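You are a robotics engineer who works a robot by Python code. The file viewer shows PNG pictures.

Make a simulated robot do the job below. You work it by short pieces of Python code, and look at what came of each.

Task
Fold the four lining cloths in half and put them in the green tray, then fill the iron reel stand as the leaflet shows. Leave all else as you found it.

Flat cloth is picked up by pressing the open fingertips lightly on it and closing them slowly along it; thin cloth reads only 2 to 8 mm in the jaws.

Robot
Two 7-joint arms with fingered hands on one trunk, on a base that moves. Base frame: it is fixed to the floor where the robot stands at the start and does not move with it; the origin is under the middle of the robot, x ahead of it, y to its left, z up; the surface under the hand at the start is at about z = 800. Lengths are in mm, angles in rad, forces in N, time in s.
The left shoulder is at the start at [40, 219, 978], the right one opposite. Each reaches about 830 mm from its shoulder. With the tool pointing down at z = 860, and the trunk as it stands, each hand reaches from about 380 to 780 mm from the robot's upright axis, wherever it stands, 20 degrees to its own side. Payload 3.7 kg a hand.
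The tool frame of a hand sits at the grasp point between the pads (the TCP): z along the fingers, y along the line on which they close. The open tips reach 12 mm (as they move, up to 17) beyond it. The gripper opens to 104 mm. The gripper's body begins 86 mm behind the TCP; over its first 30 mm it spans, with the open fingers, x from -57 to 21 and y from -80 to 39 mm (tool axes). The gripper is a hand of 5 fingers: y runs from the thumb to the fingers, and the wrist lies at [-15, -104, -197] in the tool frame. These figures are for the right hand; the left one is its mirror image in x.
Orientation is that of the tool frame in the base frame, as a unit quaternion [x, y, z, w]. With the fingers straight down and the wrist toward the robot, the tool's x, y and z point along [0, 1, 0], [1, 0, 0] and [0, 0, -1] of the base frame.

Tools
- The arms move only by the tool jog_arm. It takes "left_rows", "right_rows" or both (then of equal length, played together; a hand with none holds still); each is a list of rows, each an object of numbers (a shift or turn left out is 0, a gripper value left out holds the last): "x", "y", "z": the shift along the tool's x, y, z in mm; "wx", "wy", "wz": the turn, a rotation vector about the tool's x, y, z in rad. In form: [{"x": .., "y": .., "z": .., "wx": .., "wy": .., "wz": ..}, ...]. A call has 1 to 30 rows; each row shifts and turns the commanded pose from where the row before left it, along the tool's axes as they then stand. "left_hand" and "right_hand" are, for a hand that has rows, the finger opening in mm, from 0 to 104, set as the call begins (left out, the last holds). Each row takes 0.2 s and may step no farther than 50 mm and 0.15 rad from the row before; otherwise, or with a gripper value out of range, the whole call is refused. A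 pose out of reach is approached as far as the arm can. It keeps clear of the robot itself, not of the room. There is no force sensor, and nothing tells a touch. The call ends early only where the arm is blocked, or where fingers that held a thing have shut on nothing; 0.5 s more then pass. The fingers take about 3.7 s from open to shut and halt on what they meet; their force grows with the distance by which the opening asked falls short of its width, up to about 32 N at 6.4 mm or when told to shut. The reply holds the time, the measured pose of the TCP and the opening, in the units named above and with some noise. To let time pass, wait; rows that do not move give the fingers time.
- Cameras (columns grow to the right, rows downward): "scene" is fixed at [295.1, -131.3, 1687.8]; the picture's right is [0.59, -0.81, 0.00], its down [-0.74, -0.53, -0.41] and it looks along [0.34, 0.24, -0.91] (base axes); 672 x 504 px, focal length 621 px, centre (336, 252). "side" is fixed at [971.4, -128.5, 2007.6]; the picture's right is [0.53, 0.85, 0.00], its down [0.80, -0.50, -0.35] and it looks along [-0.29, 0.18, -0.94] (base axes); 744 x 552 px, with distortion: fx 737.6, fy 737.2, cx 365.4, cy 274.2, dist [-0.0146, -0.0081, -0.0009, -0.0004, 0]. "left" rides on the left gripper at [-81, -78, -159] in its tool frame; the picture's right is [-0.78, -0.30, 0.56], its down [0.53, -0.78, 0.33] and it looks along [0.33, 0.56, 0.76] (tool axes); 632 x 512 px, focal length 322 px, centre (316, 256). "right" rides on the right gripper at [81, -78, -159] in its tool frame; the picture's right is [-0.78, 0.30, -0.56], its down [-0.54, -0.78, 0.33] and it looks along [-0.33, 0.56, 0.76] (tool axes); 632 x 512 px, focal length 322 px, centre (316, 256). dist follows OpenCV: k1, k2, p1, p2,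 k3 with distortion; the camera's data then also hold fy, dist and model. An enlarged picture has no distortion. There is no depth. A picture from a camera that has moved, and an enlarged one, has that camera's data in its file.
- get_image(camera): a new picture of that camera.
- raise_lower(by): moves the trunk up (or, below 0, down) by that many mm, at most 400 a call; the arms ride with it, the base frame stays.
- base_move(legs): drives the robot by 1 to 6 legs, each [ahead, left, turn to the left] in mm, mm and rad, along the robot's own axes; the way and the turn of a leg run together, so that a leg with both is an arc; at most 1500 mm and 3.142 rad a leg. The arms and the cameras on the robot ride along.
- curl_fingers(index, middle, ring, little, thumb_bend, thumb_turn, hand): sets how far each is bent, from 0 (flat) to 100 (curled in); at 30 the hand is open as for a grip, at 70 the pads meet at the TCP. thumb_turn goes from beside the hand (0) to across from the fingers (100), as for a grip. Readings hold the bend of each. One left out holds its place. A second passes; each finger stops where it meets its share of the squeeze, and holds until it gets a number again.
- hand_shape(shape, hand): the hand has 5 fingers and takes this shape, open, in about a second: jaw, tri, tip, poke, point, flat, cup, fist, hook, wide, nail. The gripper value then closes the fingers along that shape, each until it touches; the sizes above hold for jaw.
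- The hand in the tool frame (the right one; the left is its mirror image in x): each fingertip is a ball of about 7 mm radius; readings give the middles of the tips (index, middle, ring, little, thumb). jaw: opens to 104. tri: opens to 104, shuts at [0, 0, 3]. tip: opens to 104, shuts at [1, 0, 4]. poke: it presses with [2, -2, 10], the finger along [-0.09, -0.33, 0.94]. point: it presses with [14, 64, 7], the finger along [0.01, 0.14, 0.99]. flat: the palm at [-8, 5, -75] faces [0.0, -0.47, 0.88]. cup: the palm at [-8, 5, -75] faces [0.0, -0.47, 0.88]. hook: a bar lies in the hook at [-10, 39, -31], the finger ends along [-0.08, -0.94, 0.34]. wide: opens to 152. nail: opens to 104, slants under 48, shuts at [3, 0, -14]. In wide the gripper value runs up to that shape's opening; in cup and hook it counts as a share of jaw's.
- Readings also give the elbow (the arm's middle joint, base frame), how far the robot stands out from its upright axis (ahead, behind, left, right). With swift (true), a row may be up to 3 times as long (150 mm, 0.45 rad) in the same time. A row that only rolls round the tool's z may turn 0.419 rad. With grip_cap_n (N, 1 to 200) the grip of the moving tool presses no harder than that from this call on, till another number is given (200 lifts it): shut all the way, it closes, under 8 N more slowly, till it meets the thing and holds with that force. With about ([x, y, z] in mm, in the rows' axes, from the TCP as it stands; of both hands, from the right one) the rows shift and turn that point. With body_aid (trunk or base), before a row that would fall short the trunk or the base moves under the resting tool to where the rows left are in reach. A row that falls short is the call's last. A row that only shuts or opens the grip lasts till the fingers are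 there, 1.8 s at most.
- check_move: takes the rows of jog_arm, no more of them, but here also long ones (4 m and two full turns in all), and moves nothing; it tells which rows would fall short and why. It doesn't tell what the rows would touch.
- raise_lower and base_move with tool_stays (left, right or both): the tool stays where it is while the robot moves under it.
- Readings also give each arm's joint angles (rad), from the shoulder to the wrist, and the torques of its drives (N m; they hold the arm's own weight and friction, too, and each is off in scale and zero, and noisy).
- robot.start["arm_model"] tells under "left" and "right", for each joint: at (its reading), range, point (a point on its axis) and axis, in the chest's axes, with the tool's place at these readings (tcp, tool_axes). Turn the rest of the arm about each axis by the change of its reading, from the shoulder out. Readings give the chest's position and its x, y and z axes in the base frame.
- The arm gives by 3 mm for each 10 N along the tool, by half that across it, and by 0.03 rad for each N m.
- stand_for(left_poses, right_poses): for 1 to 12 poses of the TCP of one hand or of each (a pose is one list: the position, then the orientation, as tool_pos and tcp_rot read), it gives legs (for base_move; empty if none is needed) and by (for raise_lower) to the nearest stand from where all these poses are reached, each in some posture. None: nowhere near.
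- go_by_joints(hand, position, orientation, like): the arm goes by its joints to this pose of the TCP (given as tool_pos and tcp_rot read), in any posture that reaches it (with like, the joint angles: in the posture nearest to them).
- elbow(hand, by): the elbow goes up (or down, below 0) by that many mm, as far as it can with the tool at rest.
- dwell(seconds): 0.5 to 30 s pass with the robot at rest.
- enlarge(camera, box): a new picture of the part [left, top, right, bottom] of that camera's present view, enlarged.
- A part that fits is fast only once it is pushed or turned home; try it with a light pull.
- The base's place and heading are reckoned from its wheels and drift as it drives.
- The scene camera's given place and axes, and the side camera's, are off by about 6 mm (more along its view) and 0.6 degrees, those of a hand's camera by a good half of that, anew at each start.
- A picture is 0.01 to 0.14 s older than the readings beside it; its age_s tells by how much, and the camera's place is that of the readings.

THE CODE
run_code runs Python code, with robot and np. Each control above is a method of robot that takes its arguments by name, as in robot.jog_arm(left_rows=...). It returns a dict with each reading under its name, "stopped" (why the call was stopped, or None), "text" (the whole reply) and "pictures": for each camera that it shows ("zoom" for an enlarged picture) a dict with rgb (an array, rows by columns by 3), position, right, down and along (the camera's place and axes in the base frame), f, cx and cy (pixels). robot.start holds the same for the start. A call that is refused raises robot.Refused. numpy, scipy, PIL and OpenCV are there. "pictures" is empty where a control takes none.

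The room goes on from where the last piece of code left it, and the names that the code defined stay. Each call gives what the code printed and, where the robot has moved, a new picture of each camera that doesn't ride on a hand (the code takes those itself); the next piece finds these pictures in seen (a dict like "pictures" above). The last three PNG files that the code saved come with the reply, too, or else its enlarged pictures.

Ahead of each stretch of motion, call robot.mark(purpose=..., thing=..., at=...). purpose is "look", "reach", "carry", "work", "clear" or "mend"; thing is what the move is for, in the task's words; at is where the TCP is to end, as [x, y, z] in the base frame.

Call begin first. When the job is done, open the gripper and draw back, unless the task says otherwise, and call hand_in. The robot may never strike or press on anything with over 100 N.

Request:
begin()

```text
The code runs in /workdir/runs/start0.
t: 0.0
left_tool_pos: [404.1, 277.7, 949.4]
left_tcp_rot: [0.708, 0.706, -0.001, -0.004]
left_grip_width: 103.7
left_shape: jaw
left_bend: [30.0, 30.0, 30.0, 30.0, 30.0, 97.0]
left_fingertips: [[-5.9, 58.2, 2.8], [11.1, 58.4, 3.2], [28.0, 60.2, -0.1], [43.6, 56.6, -19.1], [0.3, -58.6, 1.6]]
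left_joint angles: [1.684, 1.203, -1.03, 2.175, 1.447, -1.712, 0.908]
left_joint torques: [9.87, -0.89, 6.17, -1.92, -0.57, 0.5, 0.11]
left_elbow: [167.9, 509.0, 1003.1]
right_tool_pos: [473.5, -40.7, 934.3]
right_tcp_rot: [0.709, 0.705, 0.002, -0.004]
right_grip_width: 103.7
right_shape: jaw
right_bend: [30.0, 30.0, 30.0, 30.0, 30.0, 97.0]
right_fingertips: [[5.7, 57.6, 3.9], [-10.3, 59.0, 4.5], [-28.0, 59.3, -0.5], [-42.7, 56.4, -19.4], [0.0, -58.4, 2.3]]
right_joint angles: [1.855, 0.45, -1.386, 1.862, 1.267, -1.677, 1.372]
right_joint torques: [15.24, -1.34, 6.14, -0.4, -0.72, 0.21, 0.06]
right_elbow: [320.9, -339.9, 1064.0]
trunk travel left (down, up): [-214.0, 257.0]
robot x, y, heading: [-2.5, 2.8, 0.001]
stands out: [550.0, 430.0, 580.0, 400.0]
chest position: [1.1, 1.2, 977.0]
chest axes: [[1.0, 0.0, -0.0011], [0.0, 1.0, -0.0012], [0.0011, 0.0012, 1.0]]
at 0 s; pictures: scene, side
```

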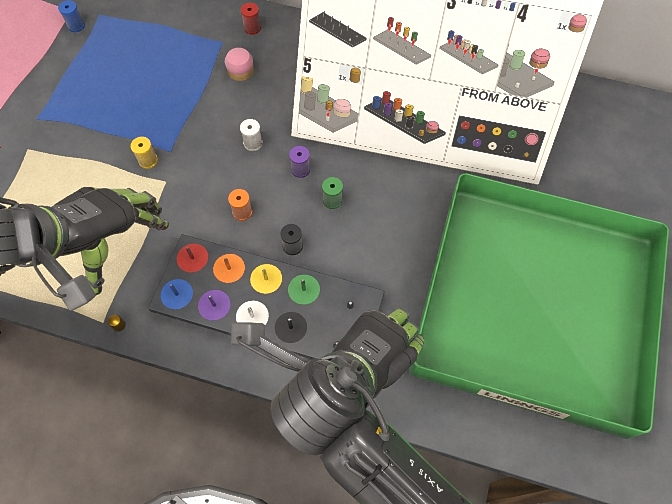

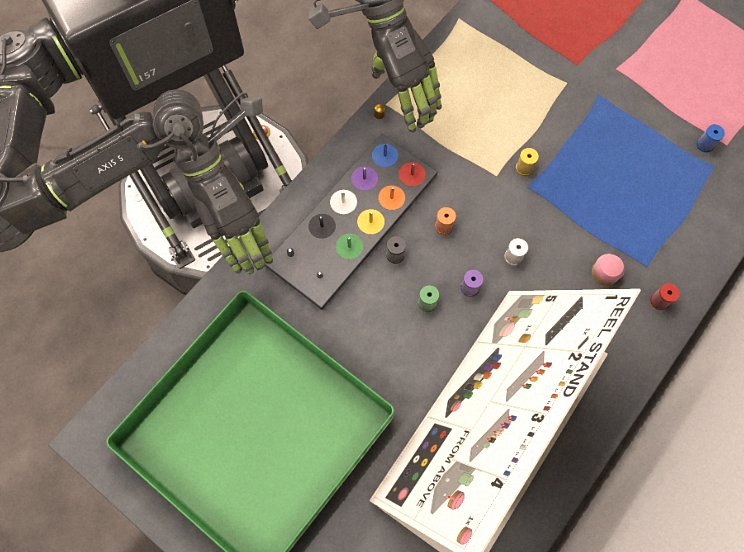

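```python
import numpy as np, cv2, json
from PIL import Image
print(robot.start.keys())
print(json.dumps(robot.start["arm_model"],default=lambda o:o.tolist()))
def save(p,name):
    Image.fromarray(np.asarray(p['rgb']).astype(np.uint8)).save(name)
r=robot.enlarge(camera="scene",box=[285,0,610,190]); print(r['text']); save(r['pictures']['zoom'],'a.png')
r=robot.enlarge(camera="side",box=[365,280,655,552]); 
Image.fromarray(np.rot90(r['pictures']['zoom']['rgb'],1)).save('b.png')
print({k:v for k,v in r['pictures']['zoom'].items() if k!='rgb'})
L=robot.get_image(camera='left')['pictures']['left']; R=robot.get_image(camera='right')['pictures']['right']
Image.fromarray(np.hstack([L['rgb'],R['rgb']])).save('c.png')
print({k:v for k,v in robot.start['pictures']['side'].items() if k!='rgb'})
print({k:v for k,v in robot.start['pictures']['scene'].items() if k!='rgb'})
```

```text
dict_keys(['stopped', 'text', 't', 'left_tool_pos', 'left_tcp_rot', 'left_grip_width', 'left_shape', 'left_bend', 'left_fingertips', 'left_joint angles', 'left_joint torques', 'left_elbow', 'right_tool_pos', 'right_tcp_rot', 'right_grip_width', 'right_shape', 'right_bend', 'right_fingertips', 'right_joint angles', 'right_joint torques', 'right_elbow', 'trunk travel left (down, up)', 'robot x, y, heading', 'stands out', 'chest position', 'chest axes', 'pictures', 'arm_model'])
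{"left": {"at": [1.68512, 1.20271, -1.02887, 2.1752, 1.44601, -1.71217, 0.90809], "range": [[-1.15192, 2.96706], [-0.40143, 2.56563], [-2.56563, 2.56563], [0.03491, 2.51327], [-2.86234, 2.86234], [-2.00713, 2.00713], [-3.00197, 3.00197]], "point": [[38.9, 149.5, 0.8], [38.9, 218.0, 0.9], [72.9, 306.8, 4.9], [167.0, 507.8, 26.4], [218.8, 446.1, 78.3], [298.8, 289.9, 172.5], [331.6, 290.0, 128.4]], "axis": [[0.0, -1.0, -0.0012], [-0.1151, -0.0011, 0.9934], [-0.3575, -0.933, -0.0425], [0.5766, -0.1847, -0.7959], [-0.4014, 0.7844, -0.4728], [-0.6343, -0.6105, -0.4742], [-0.5975, -0.002, 0.8018]], "slides": [false, false, false, false, false, false, false], "tcp": [402.1, 275.6, -25.4], "tool_axes": [[0.0037, 1.0, 0.0052], [1.0, -0.0036, -0.0054], [-0.0054, 0.0053, -1.0]]}, "right": {"at": [1.85563, 0.45099, -1.38492, 1.86157, 1.26728, -1.67796, 1.37253], "range": [[-1.15192, 2.96706], [-0.40143, 2.56563], [-2.56563, 2.56563], [0.03491, 2.51327], [-2.86234, 2.86234], [-2.00713, 2.00713], [-3.00197, 3.00197]], "point": [[38.9, -151.8, 0.5], [38.9, -220.3, 0.4], [121.1, -261.8, 24.5], [320.0, -340.9, 86.7], [347.6, -253.1, 113.4], [366.7, -59.6, 156.0], [399.9, -59.2, 112.1]], "axis": [[0.0, -1.0, -0.0012], [0.2821, 0.0011, -0.9594], [0.8635, -0.4361, 0.2534], [-0.3545, -0.1674, 0.9199], [0.0962, 0.9721, 0.2139], [0.7816, -0.2068, 0.5885], [0.6026, 0.0061, -0.7981]], "slides": [false, false, false, false, false, false, false], "tcp": [471.4, -42.9, -41.0], "tool_axes": [[0.0044, 0.9999, 0.0109], [1.0, -0.0044, 0.0009], [0.0009, 0.0109, -0.9999]]}}
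2.07 times; it has an f, cx and cy of its own
{'position': array([ 971.4, -128.5, 2007.6]), 'right': array([0.5305, 0.8477, 0.    ]), 'down': array([ 0.7955, -0.4978, -0.3454]), 'along': array([-0.2928,  0.1832, -0.9385]), 'f': 1484.5, 'cx': 79.0, 'cy': -11.7, 'age_s': 0.079}
{'position': array([ 971.4, -128.5, 2007.6]), 'right': array([0.5305, 0.8477, 0.    ]), 'down': array([ 0.7955, -0.4978, -0.3454]), 'along': array([-0.2928,  0.1832, -0.9385]), 'f': 737.6, 'cx': 365.4, 'cy': 274.2, 'fy': 737.2, 'dist': array([-0.0146, -0.0081, -0.0009, -0.0004,  0.    ]), 'model': 'radial', 'age_s': 0.079}
{'position': array([ 295.1, -131.3, 1687.8]), 'right': array([ 0.5864, -0.81  ,  0.    ]), 'down': array([-0.7371, -0.5336, -0.4146]), 'along': array([ 0.3359,  0.2432, -0.91  ]), 'f': 620.9, 'cx': 336.0, 'cy': 252.0, 'age_s': 0.074}
at 0 s; pictures: a.png, b.png, c.png
```

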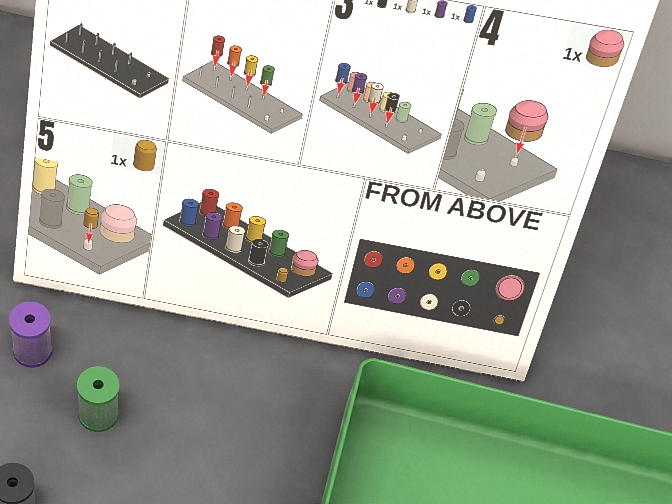

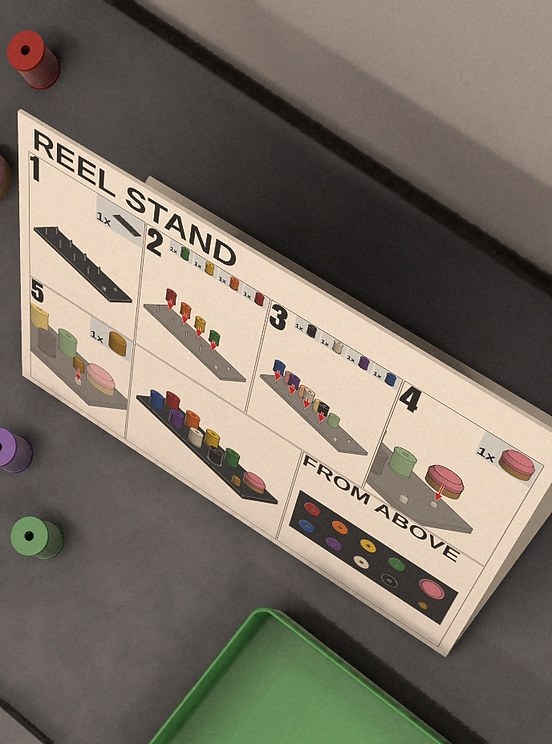

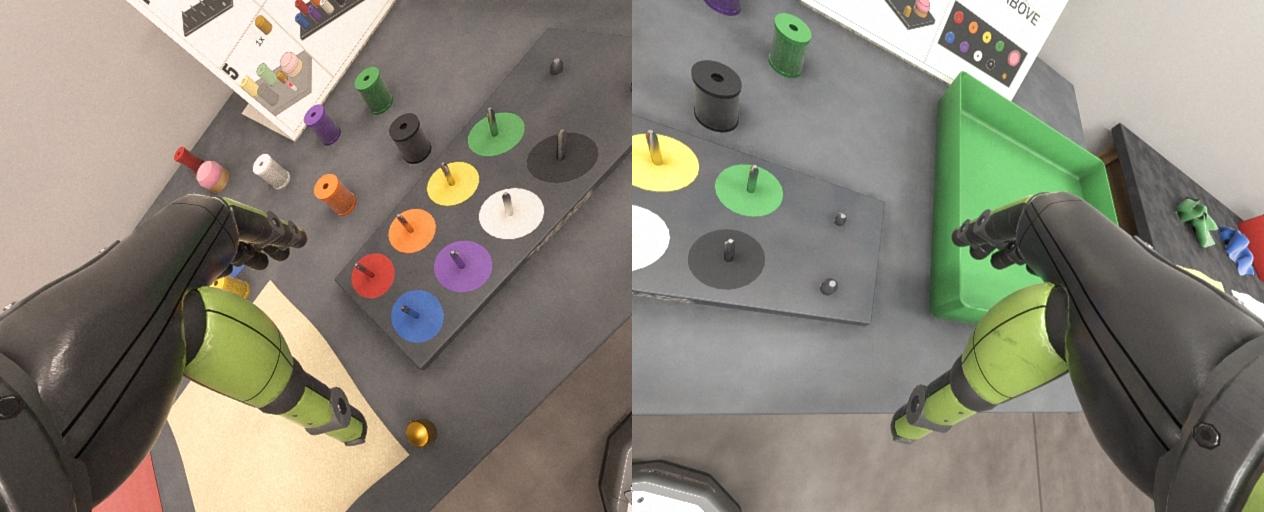

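```python
from scipy.spatial.transform import Rotation as Rot
from PIL import ImageDraw
def proj(c,P):
    P=np.asarray(P,float); d=P-c['position']
    x=d@c['right']/(d@c['along']); y=d@c['down']/(d@c['along'])
    if 'dist' in c and c['dist'] is not None:
        k1,k2,p1,p2,k3=c['dist']; r2=x*x+y*y; s=1+k1*r2+k2*r2*r2+k3*r2**3
        x,y=x*s+2*p1*x*y+p2*(r2+2*x*x), y*s+p1*(r2+2*y*y)+2*p2*x*y
    return np.stack([c['f']*x+c['cx'],c.get('fy',c['f'])*y+c['cy']],-1)
def ray(c,uv):
    x=(uv[0]-c['cx'])/c['f']; y=(uv[1]-c['cy'])/c.get('fy',c['f'])
    if 'dist' in c and c['dist'] is not None:
        x,y=cv2.undistortPoints(np.array([[[x,y]]],float),np.eye(3),np.array(c['dist'],float))[0,0]
    d=c['along']+x*c['right']+y*c['down']; return d/np.linalg.norm(d)
def onz(c,uv,z):
    d=ray(c,uv); return c['position']+d*(z-c['position'][2])/d[2]
def tri(*obs):
    A=np.zeros((3,3));b=np.zeros(3)
    for c,uv in obs:
        d=ray(c,uv);M=np.eye(3)-np.outer(d,d);A+=M;b+=M@c['position']
    P=np.linalg.solve(A,b)
    return P,[round(float(np.linalg.norm(np.cross(P-c['position'],ray(c,uv)))),1) for c,uv in obs]
def topview(c,x0,x1,y0,y1,z=800,s=1.0,grid=50):
    # up=+x, left=+y
    xs=x1-(np.arange(int((x1-x0)*s))+0.0)/s; ys=y1-(np.arange(int((y1-y0)*s))+0.0)/s
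    X,Y=np.meshgrid(xs,ys,indexing='ij'); P=np.stack([X,Y,np.full_like(X,z)],-1)
    uv=proj(c,P).astype(np.float32)
    bad=((P-c['position'])@c['along'])<=0; uv[bad]=-10
    im=cv2.remap(np.asarray(c['rgb']).astype(np.uint8),uv[...,0],uv[...,1],cv2.INTER_CUBIC)
    I=Image.fromarray(im); D=ImageDraw.Draw(I,'RGBA')
    if grid:
        for x in range(int(np.ceil(x0/grid)*grid),int(x1),grid):
            D.line([(0,(x1-x)*s),(I.width,(x1-x)*s)],fill=(0,255,255,60)); D.text((0,(x1-x)*s-10),str(x),fill=(0,255,255,255))
        for y in range(int(np.ceil(y0/grid)*grid),int(y1),grid):
            D.line([((y1-y)*s,0),((y1-y)*s,I.height)],fill=(0,255,255,60)); D.text(((y1-y)*s+1,0),str(y),fill=(0,255,255,255))
    return I
S0=robot.start['pictures']
topview(S0['scene'],250,1050,-500,900,s=1).save('a.png')
topview(S0['side'],250,1050,-500,900,s=1).save('b.png')
L0,R0=L,R
topview(L0,250,1050,-500,900,s=1).save('c.png')
np.set_printoptions(precision=1,suppress=True)
print({k:v for k,v in L.items() if k!='rgb'})
```

```text
{'position': array([ 325.1,  196.4, 1108.3]), 'right': array([-0.3, -0.8, -0.6]), 'down': array([-0.8,  0.5, -0.3]), 'along': array([ 0.6,  0.3, -0.8]), 'f': 321.5, 'cx': 316.0, 'cy': 256.0, 'age_s': 0.102}
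at 0 s; pictures: a.png, b.png, c.png
```

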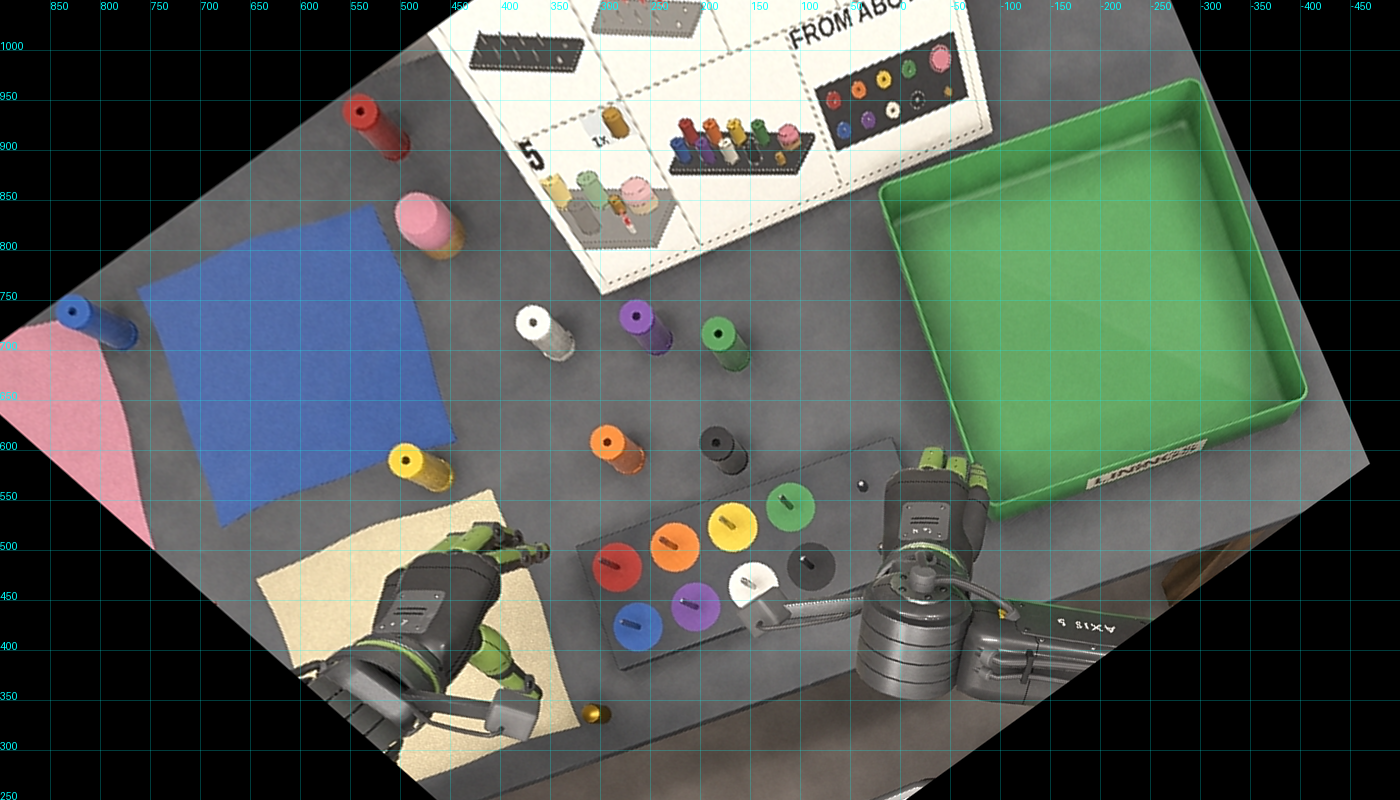

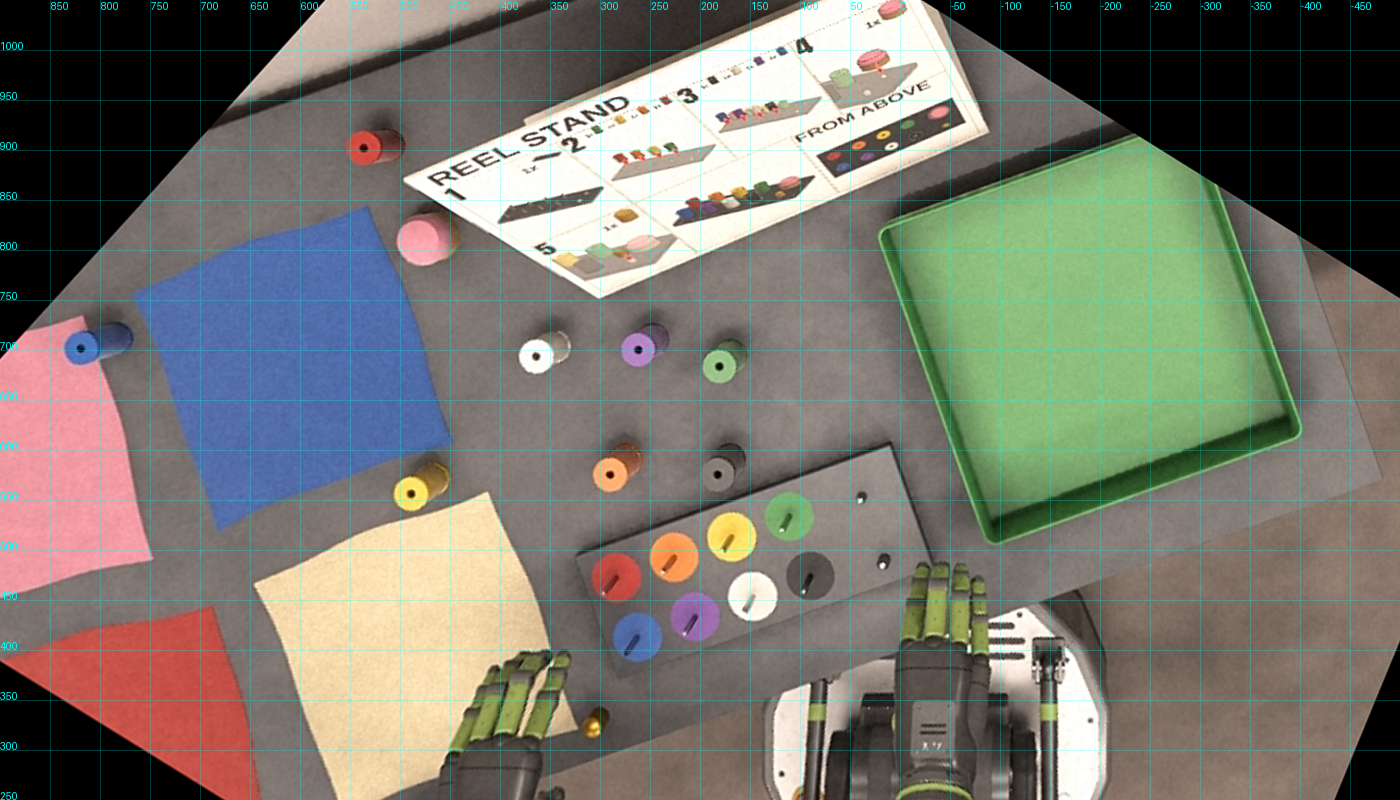

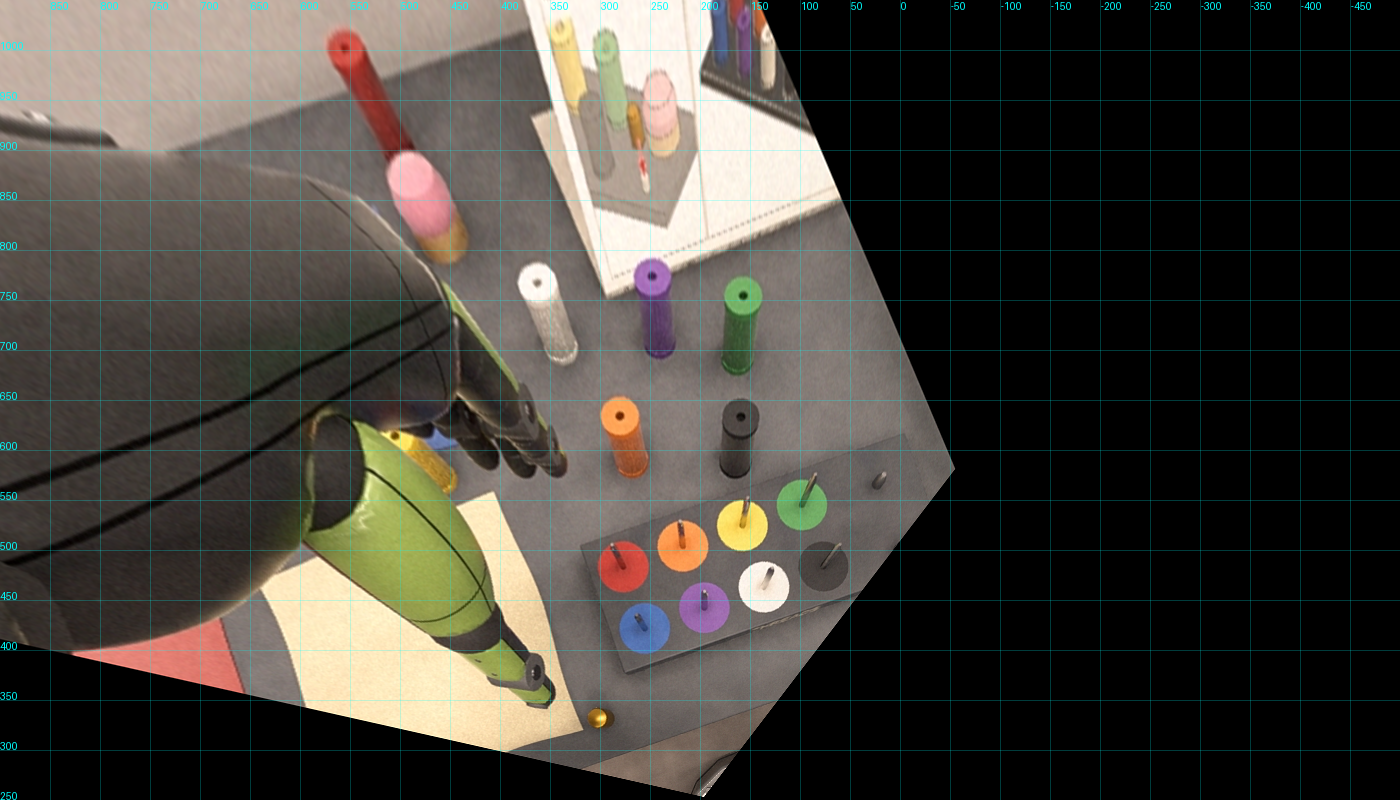

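```python
def zoom(cam,box):
    return robot.enlarge(camera=cam,box=[int(round(b)) for b in box])['pictures']['zoom']
def mosaic(ps,name,cols=2):
    ims=[np.asarray(p['rgb'] if isinstance(p,dict) else p).astype(np.uint8) for p in ps]
    h=max(i.shape[0] for i in ims); w=max(i.shape[1] for i in ims)
    rows=(len(ims)+cols-1)//cols
    M=np.zeros((rows*h,cols*w,3),np.uint8)
    for k,i in enumerate(ims):
        M[(k//cols)*h:(k//cols)*h+i.shape[0],(k%cols)*w:(k%cols)*w+i.shape[1]]=i
    Image.fromarray(M).save(name); return w,h
Z={}
Z['sc1']=zoom('scene',[145,225,275,323]); Z['sc2']=zoom('scene',[255,255,385,353])
Z['sc3']=zoom('scene',[220,115,360,220]); Z['sc4']=zoom('scene',[185,0,297,84])
print(mosaic([Z['sc1'],Z['sc2'],Z['sc3'],Z['sc4']],'a.png'))
Z['sd1']=zoom('side',[315,135,455,239]); Z['sd2']=zoom('side',[265,205,405,309])
Z['sd3']=zoom('side',[405,200,565,319]); Z['sd4']=zoom('side',[575,230,699,322])
print(mosaic([Z['sd1'],Z['sd2'],Z['sd3'],Z['sd4']],'b.png'))
Z['l1']=zoom('left',[370,390,476,476]); Z['l2']=zoom('left',[160,125,266,211]); Z['r1']=zoom('right',[30,40,160,145]); Z['r2']=zoom('right',[70,150,250,296])
print(mosaic([Z['l1'],Z['l2'],Z['r1'],Z['r2']],'c.png'))
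```

```text
(672, 504)
(744, 552)
(632, 512)
at 0 s; pictures: a.png, b.png, c.png
```

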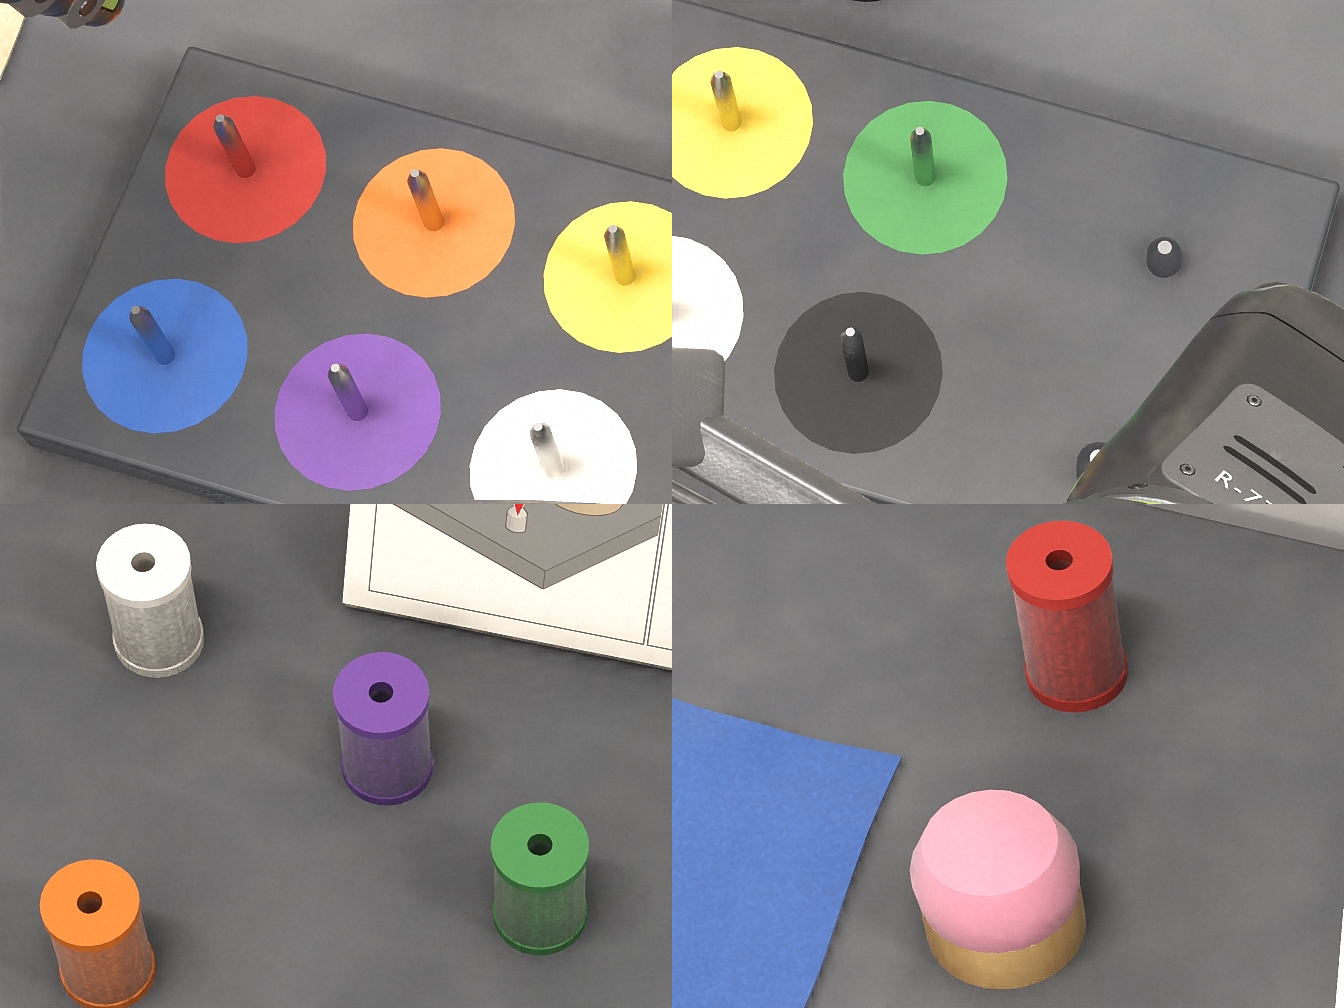

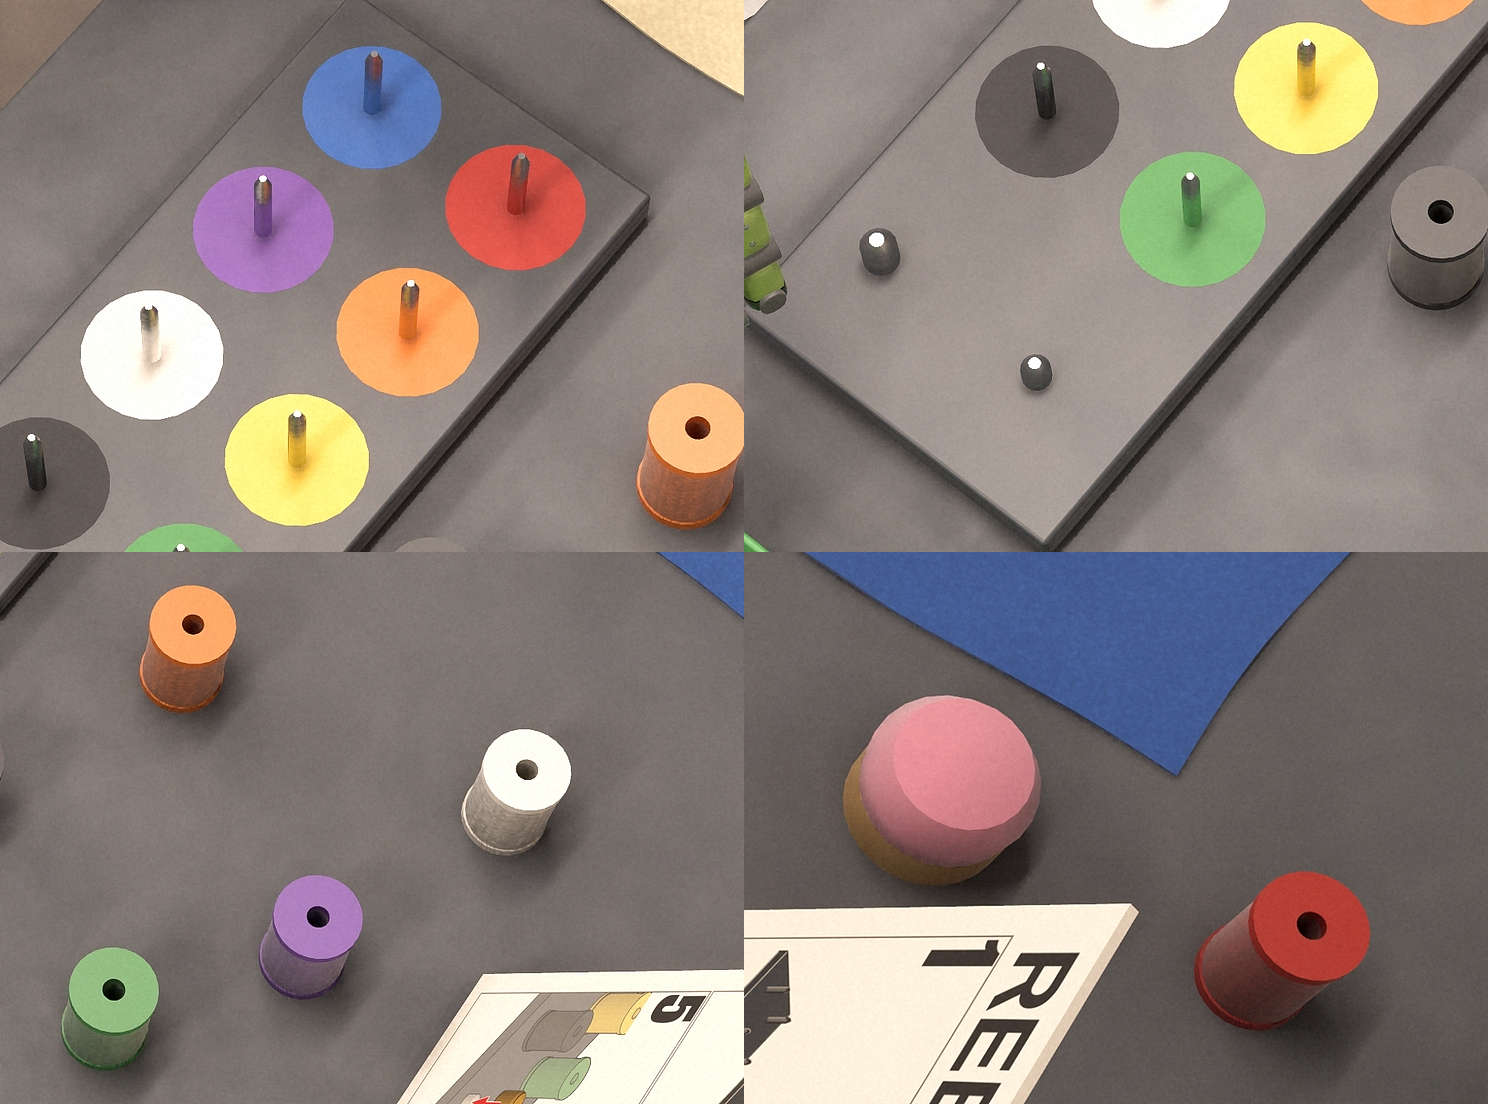

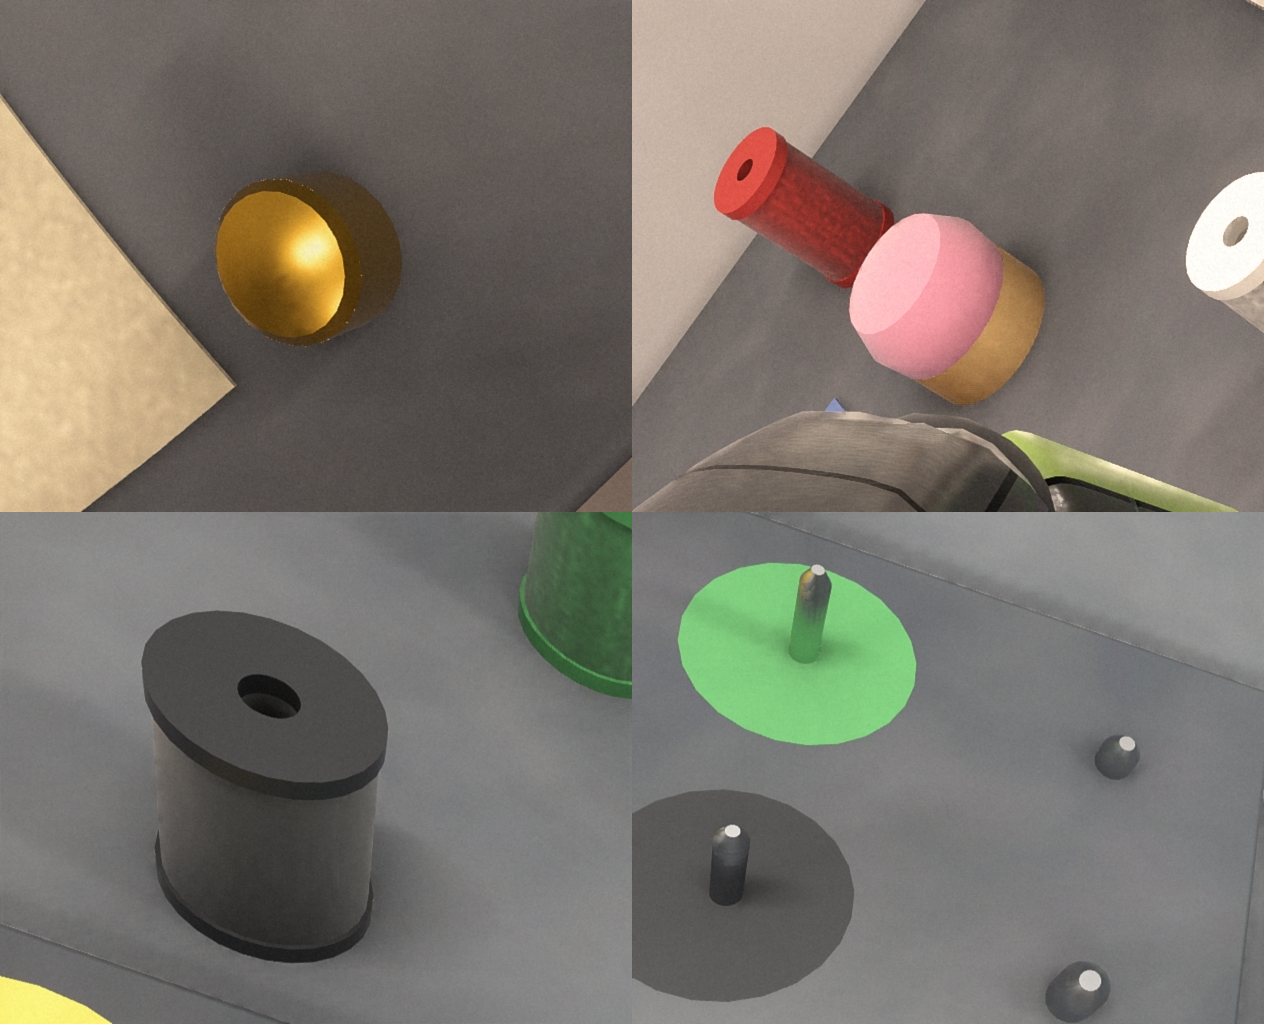

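```python
pts={
 'p_red':[(Z['sc1'],(220,118)),(Z['sd1'],(521.5,156))],
 'p_orange':[(Z['sc1'],(415,173)),(Z['sd1'],(411,283))],
 'p_yellow':[(Z['sc1'],(613,229)),(Z['sd1'],(297.5,413.5))],
 'p_green':[(Z['sc2'],(919.5-672,131)),(Z['sd2'],(1190-744,176.5))],
 'p_blue':[(Z['sc1'],(135.5,310)),(Z['sd1'],(375,54))],
 'p_purple':[(Z['sc1'],(336,367)),(Z['sd1'],(263,178.5))],
 'p_white':[(Z['sc1'],(538.5,426.5)),(Z['sd1'],(148.5,307))],
 'p_black':[(Z['sc2'],(850-672,331.5)),(Z['sd2'],(1041-744,65.5))],
 'p_cush':[(Z['sc2'],(1164.5-672,247)),(Z['sd2'],(1034.5-744,363))],
 'r_white':[(Z['sc3'],(143,562-504)),(Z['sd3'],(527,769.5-552))],
 'r_purple':[(Z['sc3'],(381,692-504)),(Z['sd3'],(318,916.5-552))],
 'r_green':[(Z['sc3'],(539.5,844.5-504)),(Z['sd3'],(114,989.5-552))],
 'r_orange':[(Z['sc3'],(89.5,902-504)),(Z['sd3'],(193,624-552))],
 'r_red':[(Z['sc4'],(1059-672,559.5-504)),(Z['sd4'],(1311.5-744,925.5-552))],
 'cush':[(Z['sc4'],(990-672,842-504)),(Z['sd4'],(964-744,764-552))],
 'c_blue':[(Z['sc4'],(902-672,758-504)),(Z['sd4'],(1177-744,776-552))],
}
P3={}
for k,o in pts.items():
    P3[k],e=tri(*o); print(k,P3[k],e)
print(tri((Z['r2'],(818-632,570-512)),*pts['p_green']))
for k,uv in (('p_green',(818-632,570-512)),('p_black',(732.5-632,831-512)),('p_cush',(1127-632,743.5-512))):
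    print(k,onz(Z['r2'],uv,P3[k][2]))
print(onz(Z['r2'],(1090-632,980-512),P3['p_cush'][2]+2), onz(Z['sd2'],(876.5-744,240),P3['p_cush'][2]+2))
for nm,(a,b) in {'r_yellow':((143,146),(528,156)),'r_black':((291,233),(396,244)),'r_blue':((68,9),(714,132)),'thimble':((114,320),(379,108))}.items():
    P3[nm],e=tri((S0['scene'],a),(S0['side'],b)); print(nm,P3[nm],e)
for nm,(a,b) in {'tray_fl':((461,175),(394,409)),'tray_nl':((414,367),(243,292)),'tray_nr':((651,433),(108,441))}.items():
    P3[nm],e=tri((S0['scene'],a),(S0['side'],b)); print(nm,P3[nm],e)
P3['p_thim']=onz(Z['sd2'],(876.5-744,240),P3['p_cush'][2]+2)
```

```text
p_red [480.1 277.5 849.7] [1.7, 1.7]
p_orange [500.  220.7 849.3] [1.8, 1.8]
p_yellow [519.8 163.9 848.7] [1.8, 1.8]
p_green [539.8 107.2 848.1] [1.5, 1.5]
p_blue [421.3 257.  849.5] [1.6, 1.6]
p_purple [441.4 199.9 849.8] [1.6, 1.6]
p_white [461.2 143.1 848.9] [1.5, 1.5]
p_black [481.   86.5 848.8] [1.5, 1.5]
p_cush [559.6  35.5 823.6] [1.5, 1.5]
r_white [705.9 343.5 844.9] [2.3, 2.3]
r_purple [712.  245.7 844.3] [2.2, 2.2]
r_green [695.7 167.9 843.6] [2.0, 2.0]
r_orange [592.1 272.6 845.3] [2.0, 2.0]
r_red [906.6 508.5 845.1] [3.0, 3.0]
cush [815.7 461.9 835. ] [2.7, 2.7]
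c_blue [847.3 530.3 799.4] [3.0, 3.0]
(array([539.8, 107.7, 848.6]), [1.3, 2.2, 0.9])
p_green [540.3 109.2 848.1]
p_black [480.5  87.8 848.8]
p_cush [560.6  36.5 823.6]
[498.1  13.8 825.6] [496.   14.9 825.6]
r_yellow [574.5 458.9 848.2] [3.3, 3.3]
r_black [591.  169.1 847.2] [2.1, 2.1]
r_blue [713.2 776.3 845.9] [3.5, 3.5]
thimble [336.1 298.3 824.4] [0.9, 0.9]
tray_fl [825.6  13.3 852.7] [2.3, 2.3]
tray_nl [527.9 -93.1 846.3] [1.9, 1.9]
tray_nr [ 633.2 -388.7  855.2] [3.5, 3.5]
at 0 s; pictures: none, as the robot has not moved
```

```python
TH=np.arctan2(59.7,170.3); U=np.array([np.cos(TH),np.sin(TH),0]); V=np.array([-np.sin(TH),np.cos(TH),0]); W=np.array([0,0,1.])
RT=np.stack([U,V,W],1)
def T2B(p): return np.asarray(p,float)@RT.T
def B2T(p): return np.asarray(p,float)@RT
def topT(c,u0,u1,v0,v1,z=800,s=1.0,grid=50,marks=()):
    us=u1-np.arange(int((u1-u0)*s))/s; vs=v1-np.arange(int((v1-v0)*s))/s
    X,Y=np.meshgrid(us,vs,indexing='ij'); P=T2B(np.stack([X,Y,np.full_like(X,z)],-1))
    uv=proj(c,P).astype(np.float32)
    bad=((P-c['position'])@c['along'])<=0; uv[bad]=-10
    im=cv2.remap(np.asarray(c['rgb']).astype(np.uint8),uv[...,0],uv[...,1],cv2.INTER_CUBIC)
    I=Image.fromarray(im); D=ImageDraw.Draw(I,'RGBA')
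    if grid:
        for x in range(int(np.ceil(u0/grid)*grid),int(u1),grid):
            D.line([(0,(u1-x)*s),(I.width,(u1-x)*s)],fill=(0,255,255,60)); D.text((0,(u1-x)*s-10),str(x),fill=(0,255,255,255))
        for y in range(int(np.ceil(v0/grid)*grid),int(v1),grid):
            D.line([((v1-y)*s,0),((v1-y)*s,I.height)],fill=(0,255,255,60)); D.text(((v1-y)*s+1,0),str(y),fill=(0,255,255,255))
    for m in marks:
        a,b=(v1-m[1])*s,(u1-m[0])*s; D.ellipse([a-3,b-3,a+3,b+3],outline=(255,0,255,255))
    return I
for k in P3: print(k,B2T(P3[k]))
topT(S0['side'],300,1150,-700,850).save('a.png')
topT(S0['scene'],300,1150,-700,850).save('b.png')
topT(L0,300,1150,-700,850).save('c.png')
print(TH)
```

```text
p_red [544.8 103.  849.7]
p_orange [544.8  42.9 849.3]
p_yellow [544.8 -17.3 848.7]
p_green [544.8 -77.4 848.1]
p_blue [482.6 103.2 849.5]
p_purple [482.7  42.6 849.8]
p_white [482.6 -17.5 848.9]
p_black [482.5 -77.5 848.8]
p_cush [ 539.8 -151.6  823.6]
r_white [779.8  90.6 844.9]
r_purple [753.2  -3.7 844.3]
r_green [712.1 -71.7 843.6]
r_orange [648.9  61.4 845.3]
r_red [1023.8  180.   845.1]
cush [922.6 166.1 835. ]
c_blue [975.  220.2 799.4]
r_yellow [693.9 243.  848.2]
r_black [613.7 -36.  847.2]
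r_blue [929.9 496.6 845.9]
thimble [415.8 170.4 824.4]
tray_fl [ 783.5 -260.6  852.7]
tray_nl [ 467.4 -262.5  846.3]
tray_nr [ 469.  -576.3  855.2]
p_thim [ 473.  -150.   825.6]
0.3371716942641141
at 0 s; pictures: a.png, b.png, c.png
```

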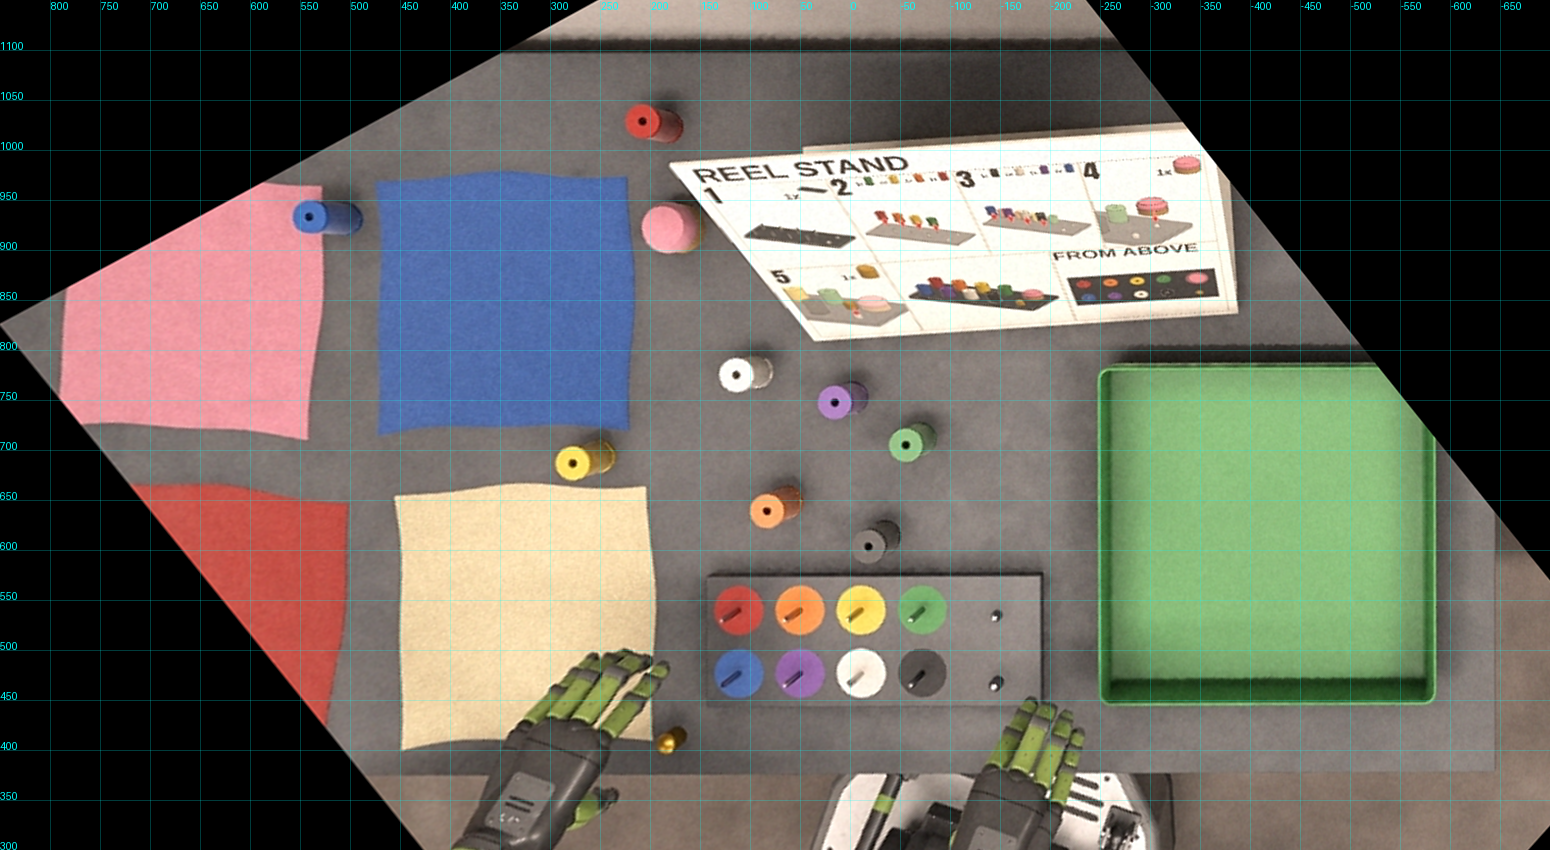

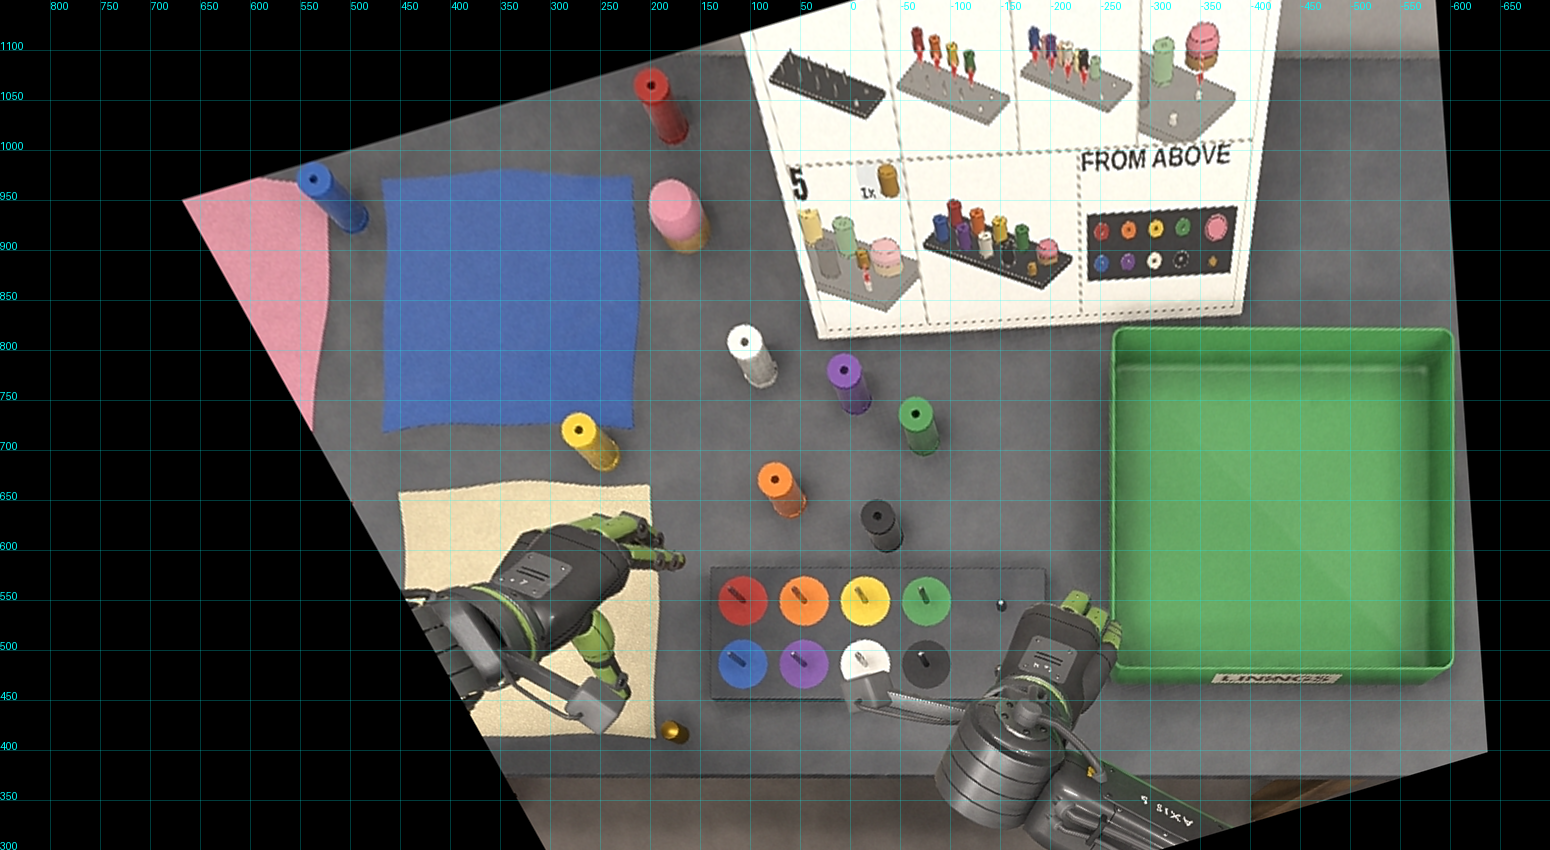

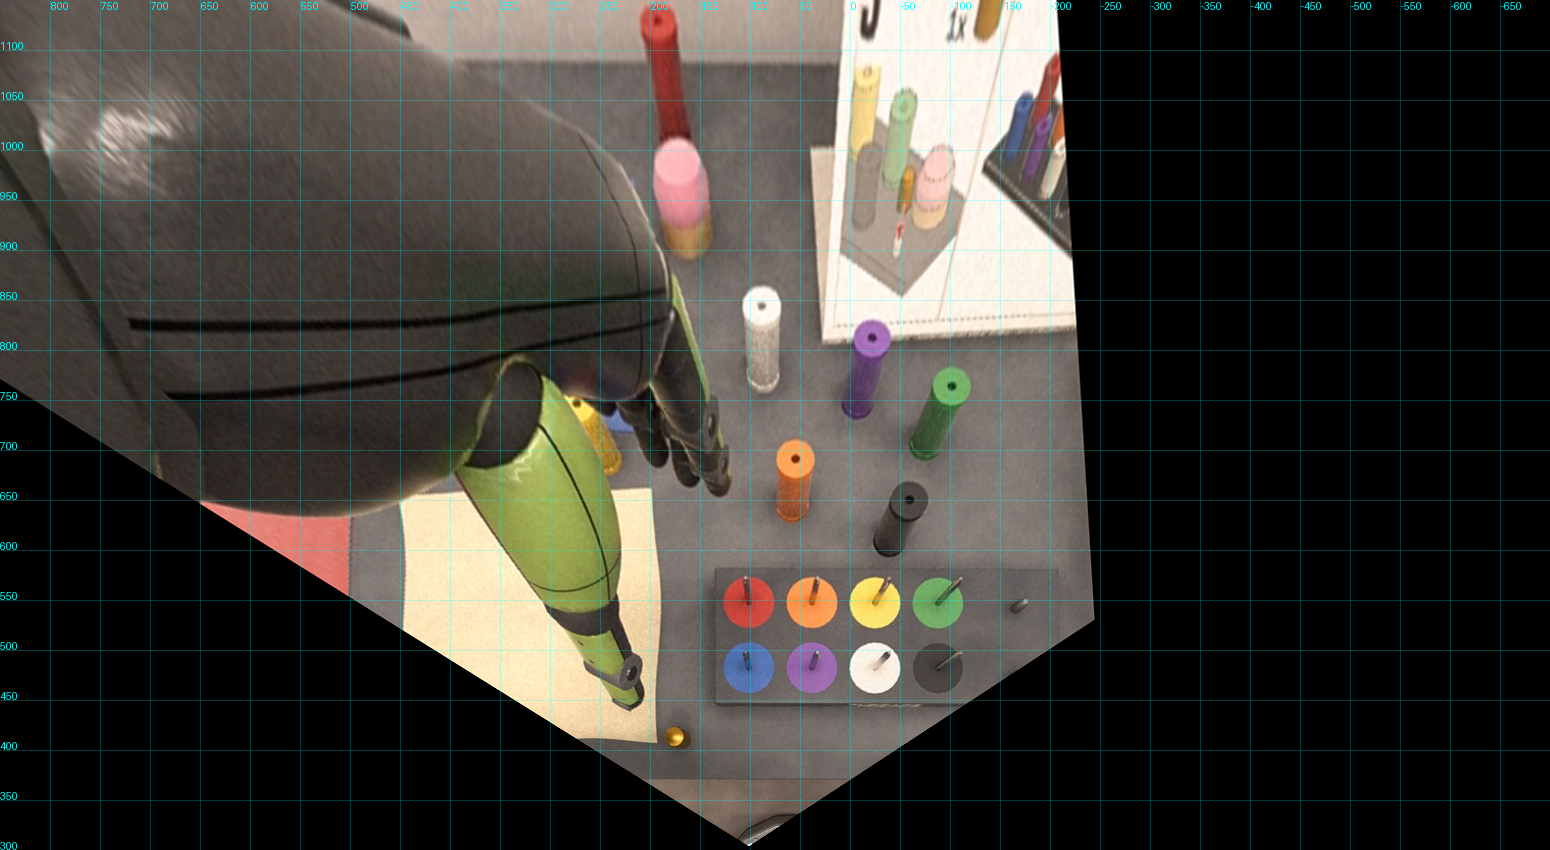

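```python
Z['b1']=zoom('side',[0,0,420,312]); Z['b2']=zoom('scene',[400,350,606,504]); Z['b3']=zoom('side',[170,60,330,179]); Z['b4']=zoom('scene',[205,295,325,385])
mosaic([Z['b1'],Z['b2'],Z['b3'],Z['b4']],'a.png')
Z['r3']=zoom('right',[400,60,632,330]); Z['r4']=zoom('right',[0,330,632,512]); Z['l3']=zoom('left',[0,300,262,512]); Z['l4']=zoom('left',[420,150,632,322])
mosaic([Z['r3'],Z['r4'],Z['l3'],Z['l4']],'b.png')
AM=robot.start['arm_model']
def fk(side,q):
    m=AM[side]; R=np.eye(3); t=np.zeros(3); pts=[];axs=[]
    for i in range(7):
        a=R@np.array(m['axis'][i]); p=R@np.array(m['point'][i])+t; a/=np.linalg.norm(a)
        Ri=Rot.from_rotvec(a*(q[i]-m['at'][i])).as_matrix()
        R=Ri@R; t=Ri@(t-p)+p; pts.append(p); axs.append(a)
    return R@np.array(m['tcp'])+t, R@np.array(m['tool_axes']).T, np.array(pts), np.array(axs)
for s in ('left','right'):
    print(fk(s,robot.start[s+'_joint angles'])[:2])
for z in (150,250,350):
    print(z,[onz(S0['side'],uv,z) for uv in ((121,190),(127,235),(160,277),(190,290),(305,160),(280,115))])
```

```text
(array([401.9, 275.6, -26.2]), array([[ 0.,  1., -0.],
       [ 1., -0.,  0.],
       [ 0., -0., -1.]]))
(array([471.2, -42.4, -41.7]), array([[ 0.,  1.,  0.],
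       [ 1., -0.,  0.],
       [ 0.,  0., -1.]]))
150 [array([-185.1, -213.6,  150. ]), array([ -51.6, -259. ,  150. ]), array([ 106.5, -237.2,  150. ]), array([ 182.1, -185.9,  150. ]), array([  7. , 272.2, 150. ]), array([-159.8,  285.5,  150. ])]
250 [array([-122.8, -209. ,  250. ]), array([   3.5, -252. ,  250. ]), array([ 153.1, -231.3,  250. ]), array([ 224.6, -182.8,  250. ]), array([ 58.9, 250.6, 250. ]), array([-98.9, 263.2, 250. ])]
350 [array([ -60.6, -204.4,  350. ]), array([  58.5, -245. ,  350. ]), array([ 199.6, -225.5,  350. ]), array([ 267.1, -179.7,  350. ]), array([110.8, 229. , 350. ]), array([-38., 241., 350.])]
at 0 s; pictures: a.png, b.png
```

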